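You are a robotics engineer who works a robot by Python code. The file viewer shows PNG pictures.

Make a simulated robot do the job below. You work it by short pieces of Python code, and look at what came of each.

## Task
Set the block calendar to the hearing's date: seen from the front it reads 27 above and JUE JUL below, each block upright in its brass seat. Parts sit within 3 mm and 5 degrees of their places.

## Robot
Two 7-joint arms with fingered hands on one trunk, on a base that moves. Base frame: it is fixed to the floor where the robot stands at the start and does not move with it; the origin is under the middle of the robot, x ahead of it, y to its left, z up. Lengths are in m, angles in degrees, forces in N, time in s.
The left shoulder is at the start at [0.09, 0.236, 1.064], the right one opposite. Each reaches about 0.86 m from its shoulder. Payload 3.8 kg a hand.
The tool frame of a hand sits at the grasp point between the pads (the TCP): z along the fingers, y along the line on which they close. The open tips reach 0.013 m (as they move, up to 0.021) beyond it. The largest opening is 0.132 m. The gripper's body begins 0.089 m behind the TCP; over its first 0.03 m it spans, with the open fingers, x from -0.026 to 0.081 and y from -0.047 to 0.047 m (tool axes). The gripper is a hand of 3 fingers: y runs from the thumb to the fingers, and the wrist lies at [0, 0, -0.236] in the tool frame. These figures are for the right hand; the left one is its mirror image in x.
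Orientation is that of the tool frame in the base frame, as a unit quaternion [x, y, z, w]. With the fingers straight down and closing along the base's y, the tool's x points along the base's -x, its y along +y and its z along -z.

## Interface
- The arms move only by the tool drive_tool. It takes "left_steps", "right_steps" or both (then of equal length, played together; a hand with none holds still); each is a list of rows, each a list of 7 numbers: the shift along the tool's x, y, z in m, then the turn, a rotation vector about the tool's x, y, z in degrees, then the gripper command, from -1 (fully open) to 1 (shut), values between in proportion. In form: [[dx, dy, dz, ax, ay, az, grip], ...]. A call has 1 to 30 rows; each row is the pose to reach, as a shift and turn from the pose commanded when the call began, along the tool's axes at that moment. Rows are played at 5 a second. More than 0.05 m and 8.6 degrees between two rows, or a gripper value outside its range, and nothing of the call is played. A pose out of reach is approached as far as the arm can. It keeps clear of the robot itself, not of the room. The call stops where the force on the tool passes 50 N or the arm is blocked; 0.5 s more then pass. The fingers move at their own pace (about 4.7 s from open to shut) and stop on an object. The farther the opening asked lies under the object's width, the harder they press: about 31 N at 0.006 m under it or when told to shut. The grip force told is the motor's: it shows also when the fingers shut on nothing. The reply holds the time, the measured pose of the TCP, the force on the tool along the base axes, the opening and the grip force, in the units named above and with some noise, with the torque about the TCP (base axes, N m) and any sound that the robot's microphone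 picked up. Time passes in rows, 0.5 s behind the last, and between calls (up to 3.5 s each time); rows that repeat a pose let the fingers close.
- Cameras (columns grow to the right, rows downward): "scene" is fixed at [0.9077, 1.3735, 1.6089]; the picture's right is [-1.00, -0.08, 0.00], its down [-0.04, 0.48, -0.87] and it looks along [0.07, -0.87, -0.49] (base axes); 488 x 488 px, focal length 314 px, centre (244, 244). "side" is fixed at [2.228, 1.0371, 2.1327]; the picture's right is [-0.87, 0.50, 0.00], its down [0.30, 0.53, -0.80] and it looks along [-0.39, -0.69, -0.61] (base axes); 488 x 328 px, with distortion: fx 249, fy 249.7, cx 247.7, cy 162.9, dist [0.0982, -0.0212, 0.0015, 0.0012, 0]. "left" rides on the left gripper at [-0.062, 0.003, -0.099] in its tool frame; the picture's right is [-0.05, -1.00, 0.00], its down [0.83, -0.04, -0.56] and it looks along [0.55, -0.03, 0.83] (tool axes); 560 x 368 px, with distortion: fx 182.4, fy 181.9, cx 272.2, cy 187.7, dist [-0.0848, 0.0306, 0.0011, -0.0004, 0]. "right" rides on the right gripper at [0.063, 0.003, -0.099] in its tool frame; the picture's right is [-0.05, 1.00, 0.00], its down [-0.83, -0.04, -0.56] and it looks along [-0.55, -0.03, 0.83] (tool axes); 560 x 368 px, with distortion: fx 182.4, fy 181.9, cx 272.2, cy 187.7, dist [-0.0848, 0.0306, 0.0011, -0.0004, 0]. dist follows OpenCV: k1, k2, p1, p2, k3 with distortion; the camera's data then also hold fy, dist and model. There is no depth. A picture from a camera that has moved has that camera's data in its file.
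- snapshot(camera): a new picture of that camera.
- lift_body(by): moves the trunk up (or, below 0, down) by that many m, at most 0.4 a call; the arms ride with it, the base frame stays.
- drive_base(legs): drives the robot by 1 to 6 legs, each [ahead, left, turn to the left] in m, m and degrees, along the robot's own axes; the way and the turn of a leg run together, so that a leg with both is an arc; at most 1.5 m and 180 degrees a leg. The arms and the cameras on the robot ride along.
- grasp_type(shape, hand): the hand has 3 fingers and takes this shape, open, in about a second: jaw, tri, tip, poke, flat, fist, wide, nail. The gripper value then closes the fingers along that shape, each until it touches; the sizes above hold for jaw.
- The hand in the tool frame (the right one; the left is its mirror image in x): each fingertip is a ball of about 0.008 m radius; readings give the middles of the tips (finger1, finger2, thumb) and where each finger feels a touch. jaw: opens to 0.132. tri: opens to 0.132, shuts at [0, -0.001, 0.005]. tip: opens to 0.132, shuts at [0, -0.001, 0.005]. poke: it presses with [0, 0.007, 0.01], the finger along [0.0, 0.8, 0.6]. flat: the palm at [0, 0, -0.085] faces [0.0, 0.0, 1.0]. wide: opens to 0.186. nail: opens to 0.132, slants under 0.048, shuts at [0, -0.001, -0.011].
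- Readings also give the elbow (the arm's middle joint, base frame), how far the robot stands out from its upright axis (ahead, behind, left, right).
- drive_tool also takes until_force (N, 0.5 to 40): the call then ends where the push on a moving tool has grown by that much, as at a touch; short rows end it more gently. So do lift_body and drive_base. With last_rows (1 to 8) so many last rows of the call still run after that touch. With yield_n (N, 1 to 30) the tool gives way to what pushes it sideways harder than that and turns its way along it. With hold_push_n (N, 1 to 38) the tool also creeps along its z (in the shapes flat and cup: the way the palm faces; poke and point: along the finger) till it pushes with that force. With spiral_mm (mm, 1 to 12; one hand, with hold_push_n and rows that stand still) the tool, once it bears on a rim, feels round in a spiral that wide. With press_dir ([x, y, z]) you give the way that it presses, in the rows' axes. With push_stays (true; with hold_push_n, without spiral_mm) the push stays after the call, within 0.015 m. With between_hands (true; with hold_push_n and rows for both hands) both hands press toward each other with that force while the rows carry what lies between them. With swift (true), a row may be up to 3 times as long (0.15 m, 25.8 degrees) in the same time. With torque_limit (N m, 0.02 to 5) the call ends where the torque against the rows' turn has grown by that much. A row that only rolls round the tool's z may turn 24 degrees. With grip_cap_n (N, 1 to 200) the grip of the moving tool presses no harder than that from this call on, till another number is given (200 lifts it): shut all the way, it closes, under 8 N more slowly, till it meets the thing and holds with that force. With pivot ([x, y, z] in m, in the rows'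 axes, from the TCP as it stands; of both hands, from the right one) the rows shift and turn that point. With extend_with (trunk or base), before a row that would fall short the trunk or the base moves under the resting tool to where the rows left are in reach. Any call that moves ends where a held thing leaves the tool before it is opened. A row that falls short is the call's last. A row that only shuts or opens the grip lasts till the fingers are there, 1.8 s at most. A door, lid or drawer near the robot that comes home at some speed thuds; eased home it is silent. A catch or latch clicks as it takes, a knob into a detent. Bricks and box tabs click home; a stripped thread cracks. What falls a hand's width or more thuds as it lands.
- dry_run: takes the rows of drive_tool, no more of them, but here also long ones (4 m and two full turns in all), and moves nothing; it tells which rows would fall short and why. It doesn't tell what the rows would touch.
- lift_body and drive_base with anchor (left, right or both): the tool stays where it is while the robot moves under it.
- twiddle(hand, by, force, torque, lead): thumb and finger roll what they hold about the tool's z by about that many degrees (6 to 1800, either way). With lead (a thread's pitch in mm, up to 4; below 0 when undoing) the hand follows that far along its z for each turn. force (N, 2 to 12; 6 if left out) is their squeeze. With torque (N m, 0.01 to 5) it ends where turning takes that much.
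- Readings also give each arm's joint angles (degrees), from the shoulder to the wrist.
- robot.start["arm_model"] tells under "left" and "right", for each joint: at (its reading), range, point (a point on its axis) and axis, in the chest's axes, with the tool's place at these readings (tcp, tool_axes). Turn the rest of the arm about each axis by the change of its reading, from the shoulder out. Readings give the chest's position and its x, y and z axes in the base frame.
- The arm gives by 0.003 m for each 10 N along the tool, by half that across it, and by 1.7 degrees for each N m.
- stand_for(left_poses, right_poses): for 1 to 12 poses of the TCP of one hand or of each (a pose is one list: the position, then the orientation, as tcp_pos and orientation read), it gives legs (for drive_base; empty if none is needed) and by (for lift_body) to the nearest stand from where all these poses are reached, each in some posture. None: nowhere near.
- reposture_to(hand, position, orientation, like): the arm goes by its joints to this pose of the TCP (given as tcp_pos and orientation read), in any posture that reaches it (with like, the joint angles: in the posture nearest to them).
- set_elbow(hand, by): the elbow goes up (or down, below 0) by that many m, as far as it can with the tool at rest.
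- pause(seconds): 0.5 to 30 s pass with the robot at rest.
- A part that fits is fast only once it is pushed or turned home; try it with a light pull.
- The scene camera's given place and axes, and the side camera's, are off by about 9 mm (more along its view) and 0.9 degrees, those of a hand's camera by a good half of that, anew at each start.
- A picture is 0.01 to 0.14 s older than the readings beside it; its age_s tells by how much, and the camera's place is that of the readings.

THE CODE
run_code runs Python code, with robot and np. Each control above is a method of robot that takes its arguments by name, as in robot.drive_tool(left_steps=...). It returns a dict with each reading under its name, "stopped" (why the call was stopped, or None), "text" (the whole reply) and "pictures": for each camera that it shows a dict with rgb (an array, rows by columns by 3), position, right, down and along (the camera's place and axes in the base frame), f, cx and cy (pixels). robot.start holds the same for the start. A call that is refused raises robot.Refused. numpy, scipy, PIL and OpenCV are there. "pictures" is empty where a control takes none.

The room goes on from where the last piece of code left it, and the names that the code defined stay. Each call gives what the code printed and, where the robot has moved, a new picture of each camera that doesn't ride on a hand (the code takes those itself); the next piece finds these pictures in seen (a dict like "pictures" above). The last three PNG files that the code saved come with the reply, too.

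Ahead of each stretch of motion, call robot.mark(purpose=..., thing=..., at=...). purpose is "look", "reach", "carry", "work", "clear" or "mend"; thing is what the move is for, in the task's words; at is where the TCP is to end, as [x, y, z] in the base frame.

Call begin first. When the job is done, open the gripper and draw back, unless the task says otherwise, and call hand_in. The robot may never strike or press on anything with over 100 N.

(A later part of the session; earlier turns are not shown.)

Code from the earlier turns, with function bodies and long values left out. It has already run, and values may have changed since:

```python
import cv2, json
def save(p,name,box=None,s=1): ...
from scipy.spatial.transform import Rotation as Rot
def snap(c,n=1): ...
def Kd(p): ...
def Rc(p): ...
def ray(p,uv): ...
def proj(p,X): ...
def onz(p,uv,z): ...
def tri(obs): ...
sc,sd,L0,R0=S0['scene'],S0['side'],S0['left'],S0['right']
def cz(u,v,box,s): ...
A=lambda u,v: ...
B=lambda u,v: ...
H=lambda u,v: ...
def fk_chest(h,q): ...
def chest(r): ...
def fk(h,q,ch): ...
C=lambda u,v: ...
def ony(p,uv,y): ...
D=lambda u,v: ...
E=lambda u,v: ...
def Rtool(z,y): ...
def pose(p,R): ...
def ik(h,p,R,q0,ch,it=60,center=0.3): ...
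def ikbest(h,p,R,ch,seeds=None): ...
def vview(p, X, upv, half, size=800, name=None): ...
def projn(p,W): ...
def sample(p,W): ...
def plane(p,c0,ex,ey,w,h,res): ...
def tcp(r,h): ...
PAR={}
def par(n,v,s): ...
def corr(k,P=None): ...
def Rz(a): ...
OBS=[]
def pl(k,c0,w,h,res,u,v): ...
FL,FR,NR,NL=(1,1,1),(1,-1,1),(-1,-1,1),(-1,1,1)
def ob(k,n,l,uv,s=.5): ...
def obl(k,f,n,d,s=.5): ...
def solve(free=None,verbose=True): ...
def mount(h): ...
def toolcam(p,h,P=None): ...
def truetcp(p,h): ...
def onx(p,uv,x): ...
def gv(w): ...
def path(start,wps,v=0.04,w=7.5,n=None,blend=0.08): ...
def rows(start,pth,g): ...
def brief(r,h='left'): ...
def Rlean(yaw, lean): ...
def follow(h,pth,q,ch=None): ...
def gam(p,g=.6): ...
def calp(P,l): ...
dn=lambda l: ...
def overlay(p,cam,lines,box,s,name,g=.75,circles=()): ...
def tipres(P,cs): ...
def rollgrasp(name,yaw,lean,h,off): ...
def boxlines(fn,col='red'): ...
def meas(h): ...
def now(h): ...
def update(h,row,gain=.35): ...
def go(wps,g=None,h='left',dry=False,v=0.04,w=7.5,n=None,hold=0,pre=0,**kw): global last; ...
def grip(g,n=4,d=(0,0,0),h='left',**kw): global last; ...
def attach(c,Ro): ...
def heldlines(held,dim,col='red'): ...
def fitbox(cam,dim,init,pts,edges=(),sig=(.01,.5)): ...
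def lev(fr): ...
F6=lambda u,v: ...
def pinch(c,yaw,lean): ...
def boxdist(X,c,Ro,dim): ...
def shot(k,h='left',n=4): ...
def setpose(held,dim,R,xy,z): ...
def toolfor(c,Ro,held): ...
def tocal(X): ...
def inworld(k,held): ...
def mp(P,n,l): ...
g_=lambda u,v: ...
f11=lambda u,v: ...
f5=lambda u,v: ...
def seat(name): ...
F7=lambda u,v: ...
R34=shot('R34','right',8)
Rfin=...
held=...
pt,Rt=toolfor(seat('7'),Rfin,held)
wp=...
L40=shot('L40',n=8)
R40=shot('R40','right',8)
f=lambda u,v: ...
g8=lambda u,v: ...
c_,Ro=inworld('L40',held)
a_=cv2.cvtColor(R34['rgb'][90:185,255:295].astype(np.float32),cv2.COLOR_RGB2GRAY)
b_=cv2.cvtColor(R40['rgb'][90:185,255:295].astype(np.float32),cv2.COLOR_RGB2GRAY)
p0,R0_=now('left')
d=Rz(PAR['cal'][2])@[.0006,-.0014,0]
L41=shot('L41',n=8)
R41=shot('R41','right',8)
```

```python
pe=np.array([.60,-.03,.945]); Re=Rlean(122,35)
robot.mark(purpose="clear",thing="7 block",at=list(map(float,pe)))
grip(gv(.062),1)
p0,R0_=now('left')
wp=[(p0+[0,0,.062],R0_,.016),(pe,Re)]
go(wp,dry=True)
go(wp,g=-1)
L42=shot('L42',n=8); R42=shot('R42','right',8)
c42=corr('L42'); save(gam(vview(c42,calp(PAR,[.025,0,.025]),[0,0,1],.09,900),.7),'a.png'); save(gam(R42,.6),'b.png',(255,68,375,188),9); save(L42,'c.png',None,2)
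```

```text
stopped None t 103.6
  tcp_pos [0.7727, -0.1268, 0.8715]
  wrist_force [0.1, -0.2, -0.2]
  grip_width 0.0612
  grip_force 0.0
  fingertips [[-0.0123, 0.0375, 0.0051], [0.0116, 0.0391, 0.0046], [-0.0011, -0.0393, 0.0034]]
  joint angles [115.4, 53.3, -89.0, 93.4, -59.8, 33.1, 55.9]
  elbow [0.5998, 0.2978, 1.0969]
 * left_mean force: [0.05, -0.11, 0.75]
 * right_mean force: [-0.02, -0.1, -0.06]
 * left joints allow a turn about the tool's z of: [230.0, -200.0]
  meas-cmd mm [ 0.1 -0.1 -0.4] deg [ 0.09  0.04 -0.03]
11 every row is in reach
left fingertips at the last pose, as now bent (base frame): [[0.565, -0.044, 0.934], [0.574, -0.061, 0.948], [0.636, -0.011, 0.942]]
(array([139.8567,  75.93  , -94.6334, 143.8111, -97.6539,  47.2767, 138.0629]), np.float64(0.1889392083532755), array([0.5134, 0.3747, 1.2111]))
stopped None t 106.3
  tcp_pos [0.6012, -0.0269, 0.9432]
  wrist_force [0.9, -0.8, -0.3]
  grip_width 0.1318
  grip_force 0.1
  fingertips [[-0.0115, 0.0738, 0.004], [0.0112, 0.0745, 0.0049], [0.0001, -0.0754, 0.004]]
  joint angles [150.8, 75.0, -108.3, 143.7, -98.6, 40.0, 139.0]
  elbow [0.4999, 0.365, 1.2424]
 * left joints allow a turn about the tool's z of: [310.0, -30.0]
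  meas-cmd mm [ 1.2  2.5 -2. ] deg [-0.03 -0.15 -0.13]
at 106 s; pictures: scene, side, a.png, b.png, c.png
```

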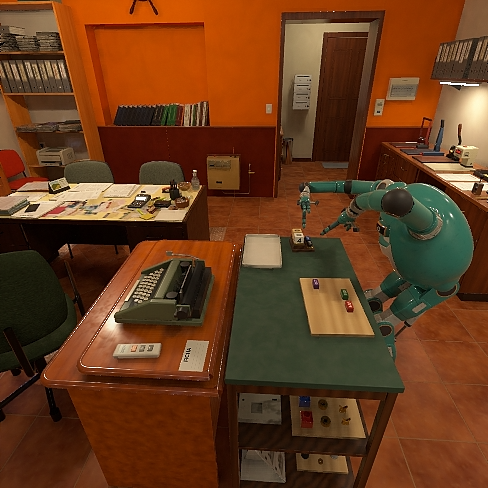

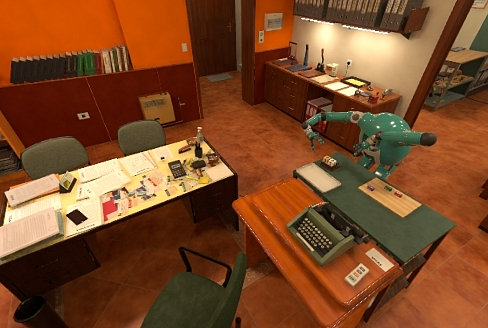

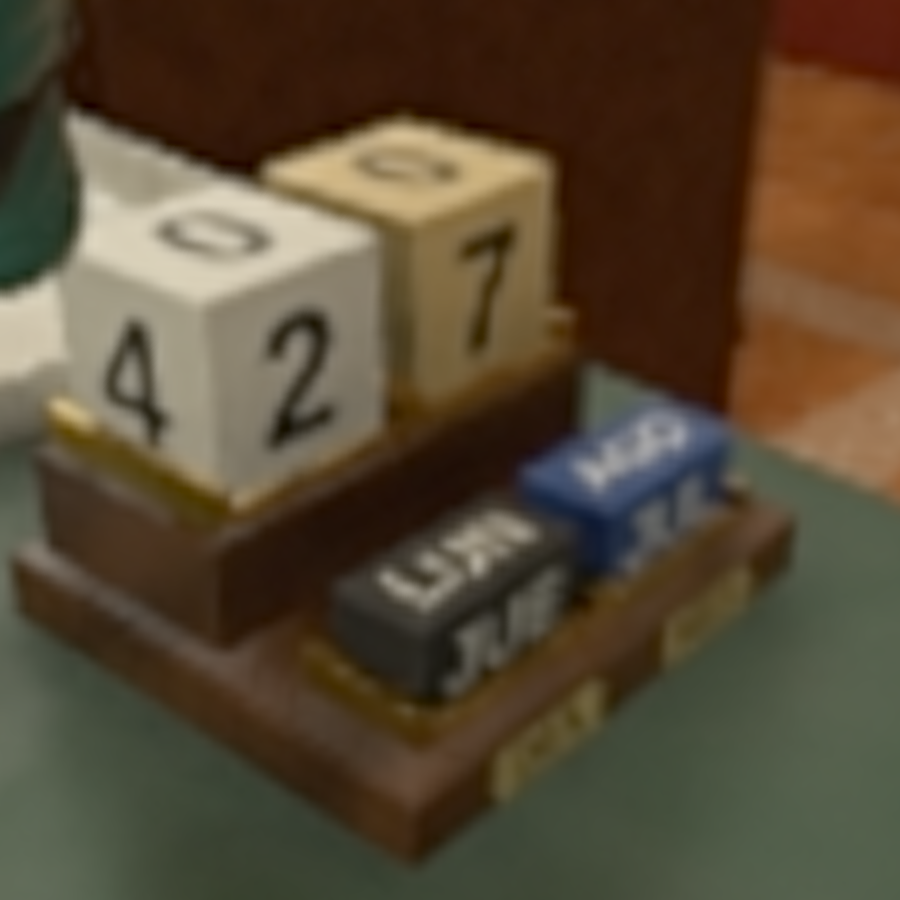

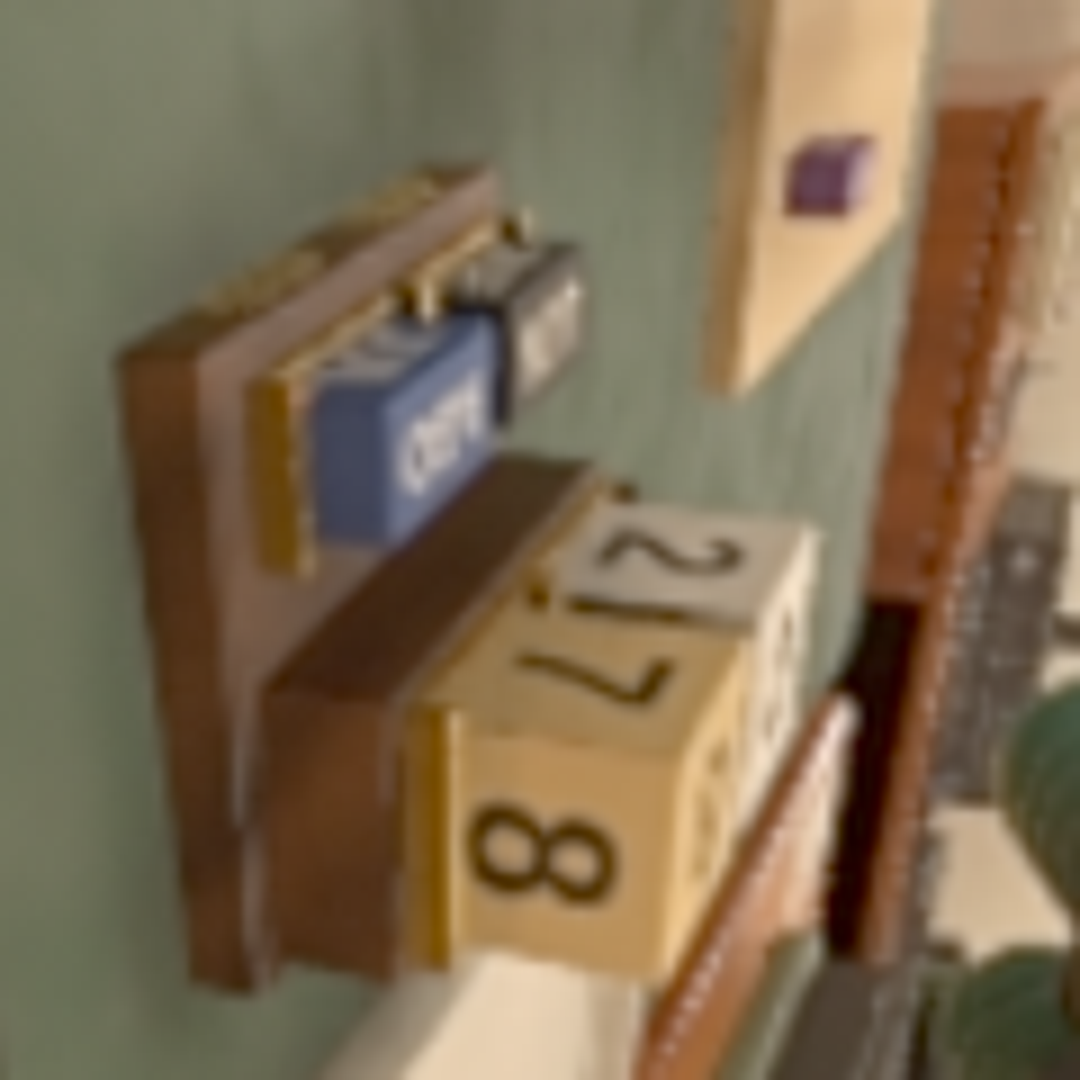

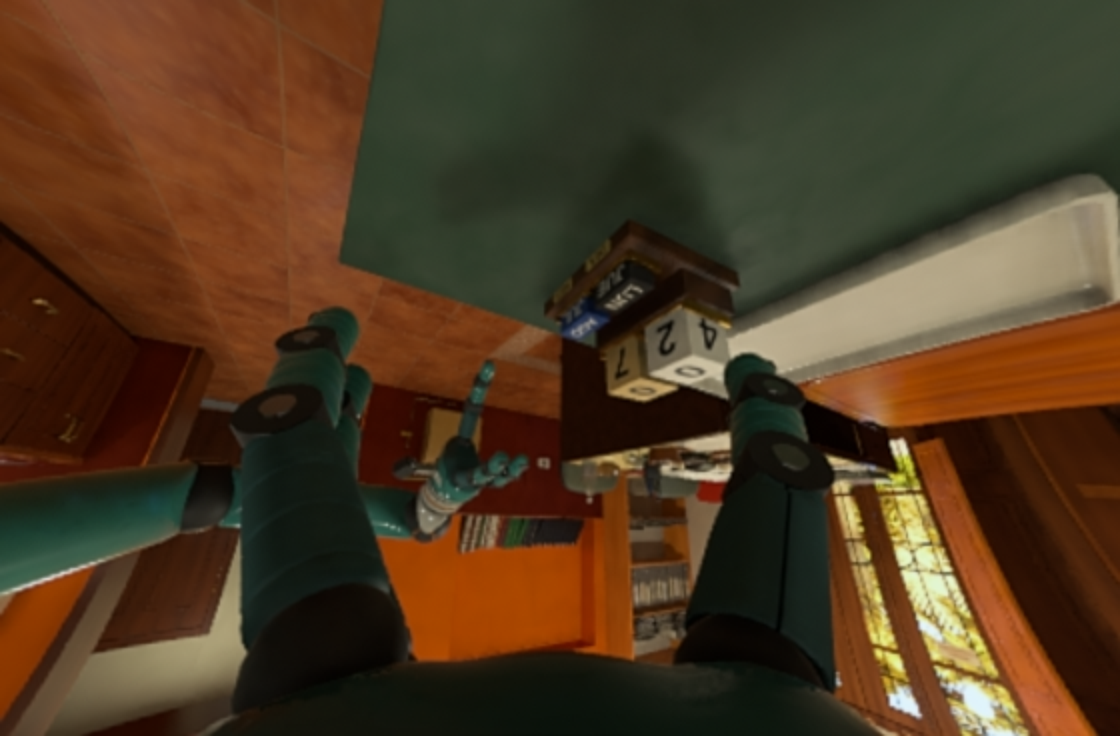

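```python
def vv(u,v):
    X=Xc_; o=np.array(c42['position']); z=X-o; z/=np.linalg.norm(z); y=np.array([0,0,-1.]); y-=z*(y@z); y/=np.linalg.norm(y); x=np.cross(y,z)
    return projn(c42,X+.09*((u/450-1)*x+(v/450-1)*y))
Xc_=calp(PAR,[.025,0,.025])
par('hcY',[.06,-.026,.046,0,0,0],[.01]*3+[5,5,5])
obl('L42',vv,'hcY',{NL:(410,224),NR:(557,160),FR:(402,115),FL:(257,170)},.5)
obl('L42',vv,'hcW',{NL:(205,307),NR:(381,236)},.5)
obl('L42',vv,'hb20',{NL:(607,517),NR:(733,428),FL:(520,470)},.6)
obl('L42',vv,'plate',{dn(NL):(415,866),NR:(797,517),FL:(8,557)},.6)
obl('R34',g_,'hcY',{NR:(681,757),NL:(748,634),FR:(660,988)},.6)
solve(verbose=False)
d=PAR['cald'][3]; hs=PAR['step'][3]+.022
for nm,k,t in [('2','hcW',[d,.026,hs]),('7','hcY',[d,-.026,hs]),('JUE','hb30',[0,.026,.011]),('JUL','hb20',[0,-.026,.011])]:
    print(nm,'off mm',((PAR[k][:3]-t)*1000).round(1),'deg',PAR[k][3:].round(1))
s3=snap('scene',8)
save(np.hstack([sc['rgb'][220:345,235:385],s3['rgb'][220:345,235:385]]),'a.png',None,4)
```

```text
2 off mm [0.6 0.1 0.8] deg [-0.7 -0.7 -0.2]
7 off mm [ 0.2 -0.8  1.4] deg [-1.5 -0.5 -0.3]
JUE off mm [-0.6 -0.5  0.6] deg [-0.8 -0.  -0.2]
JUL off mm [-0.6 -0.6  0.9] deg [-1.   0.4 -0.3]
at 106 s; pictures: a.png
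```

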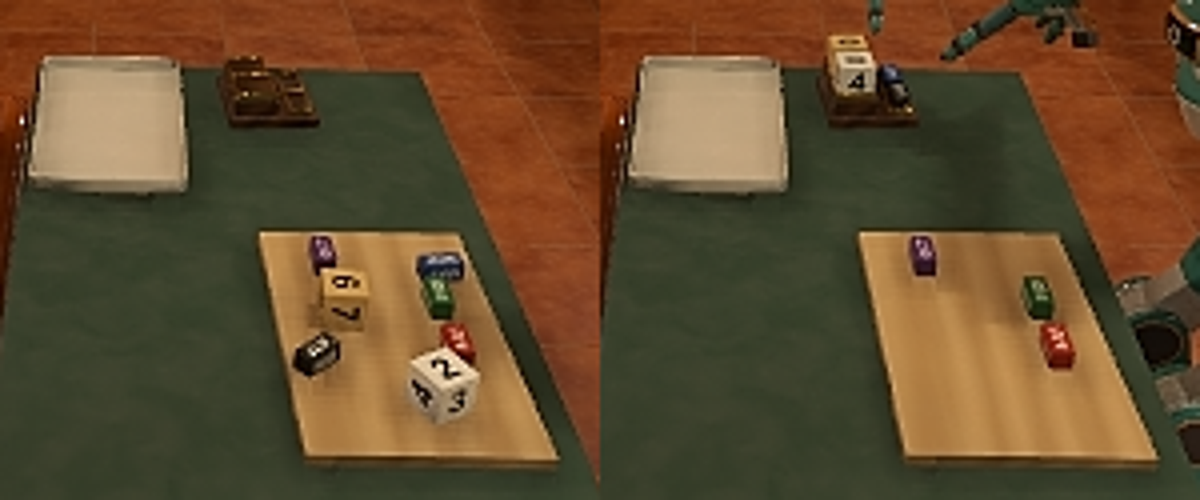

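Request:
hand_in()

```text
Handed in.
```

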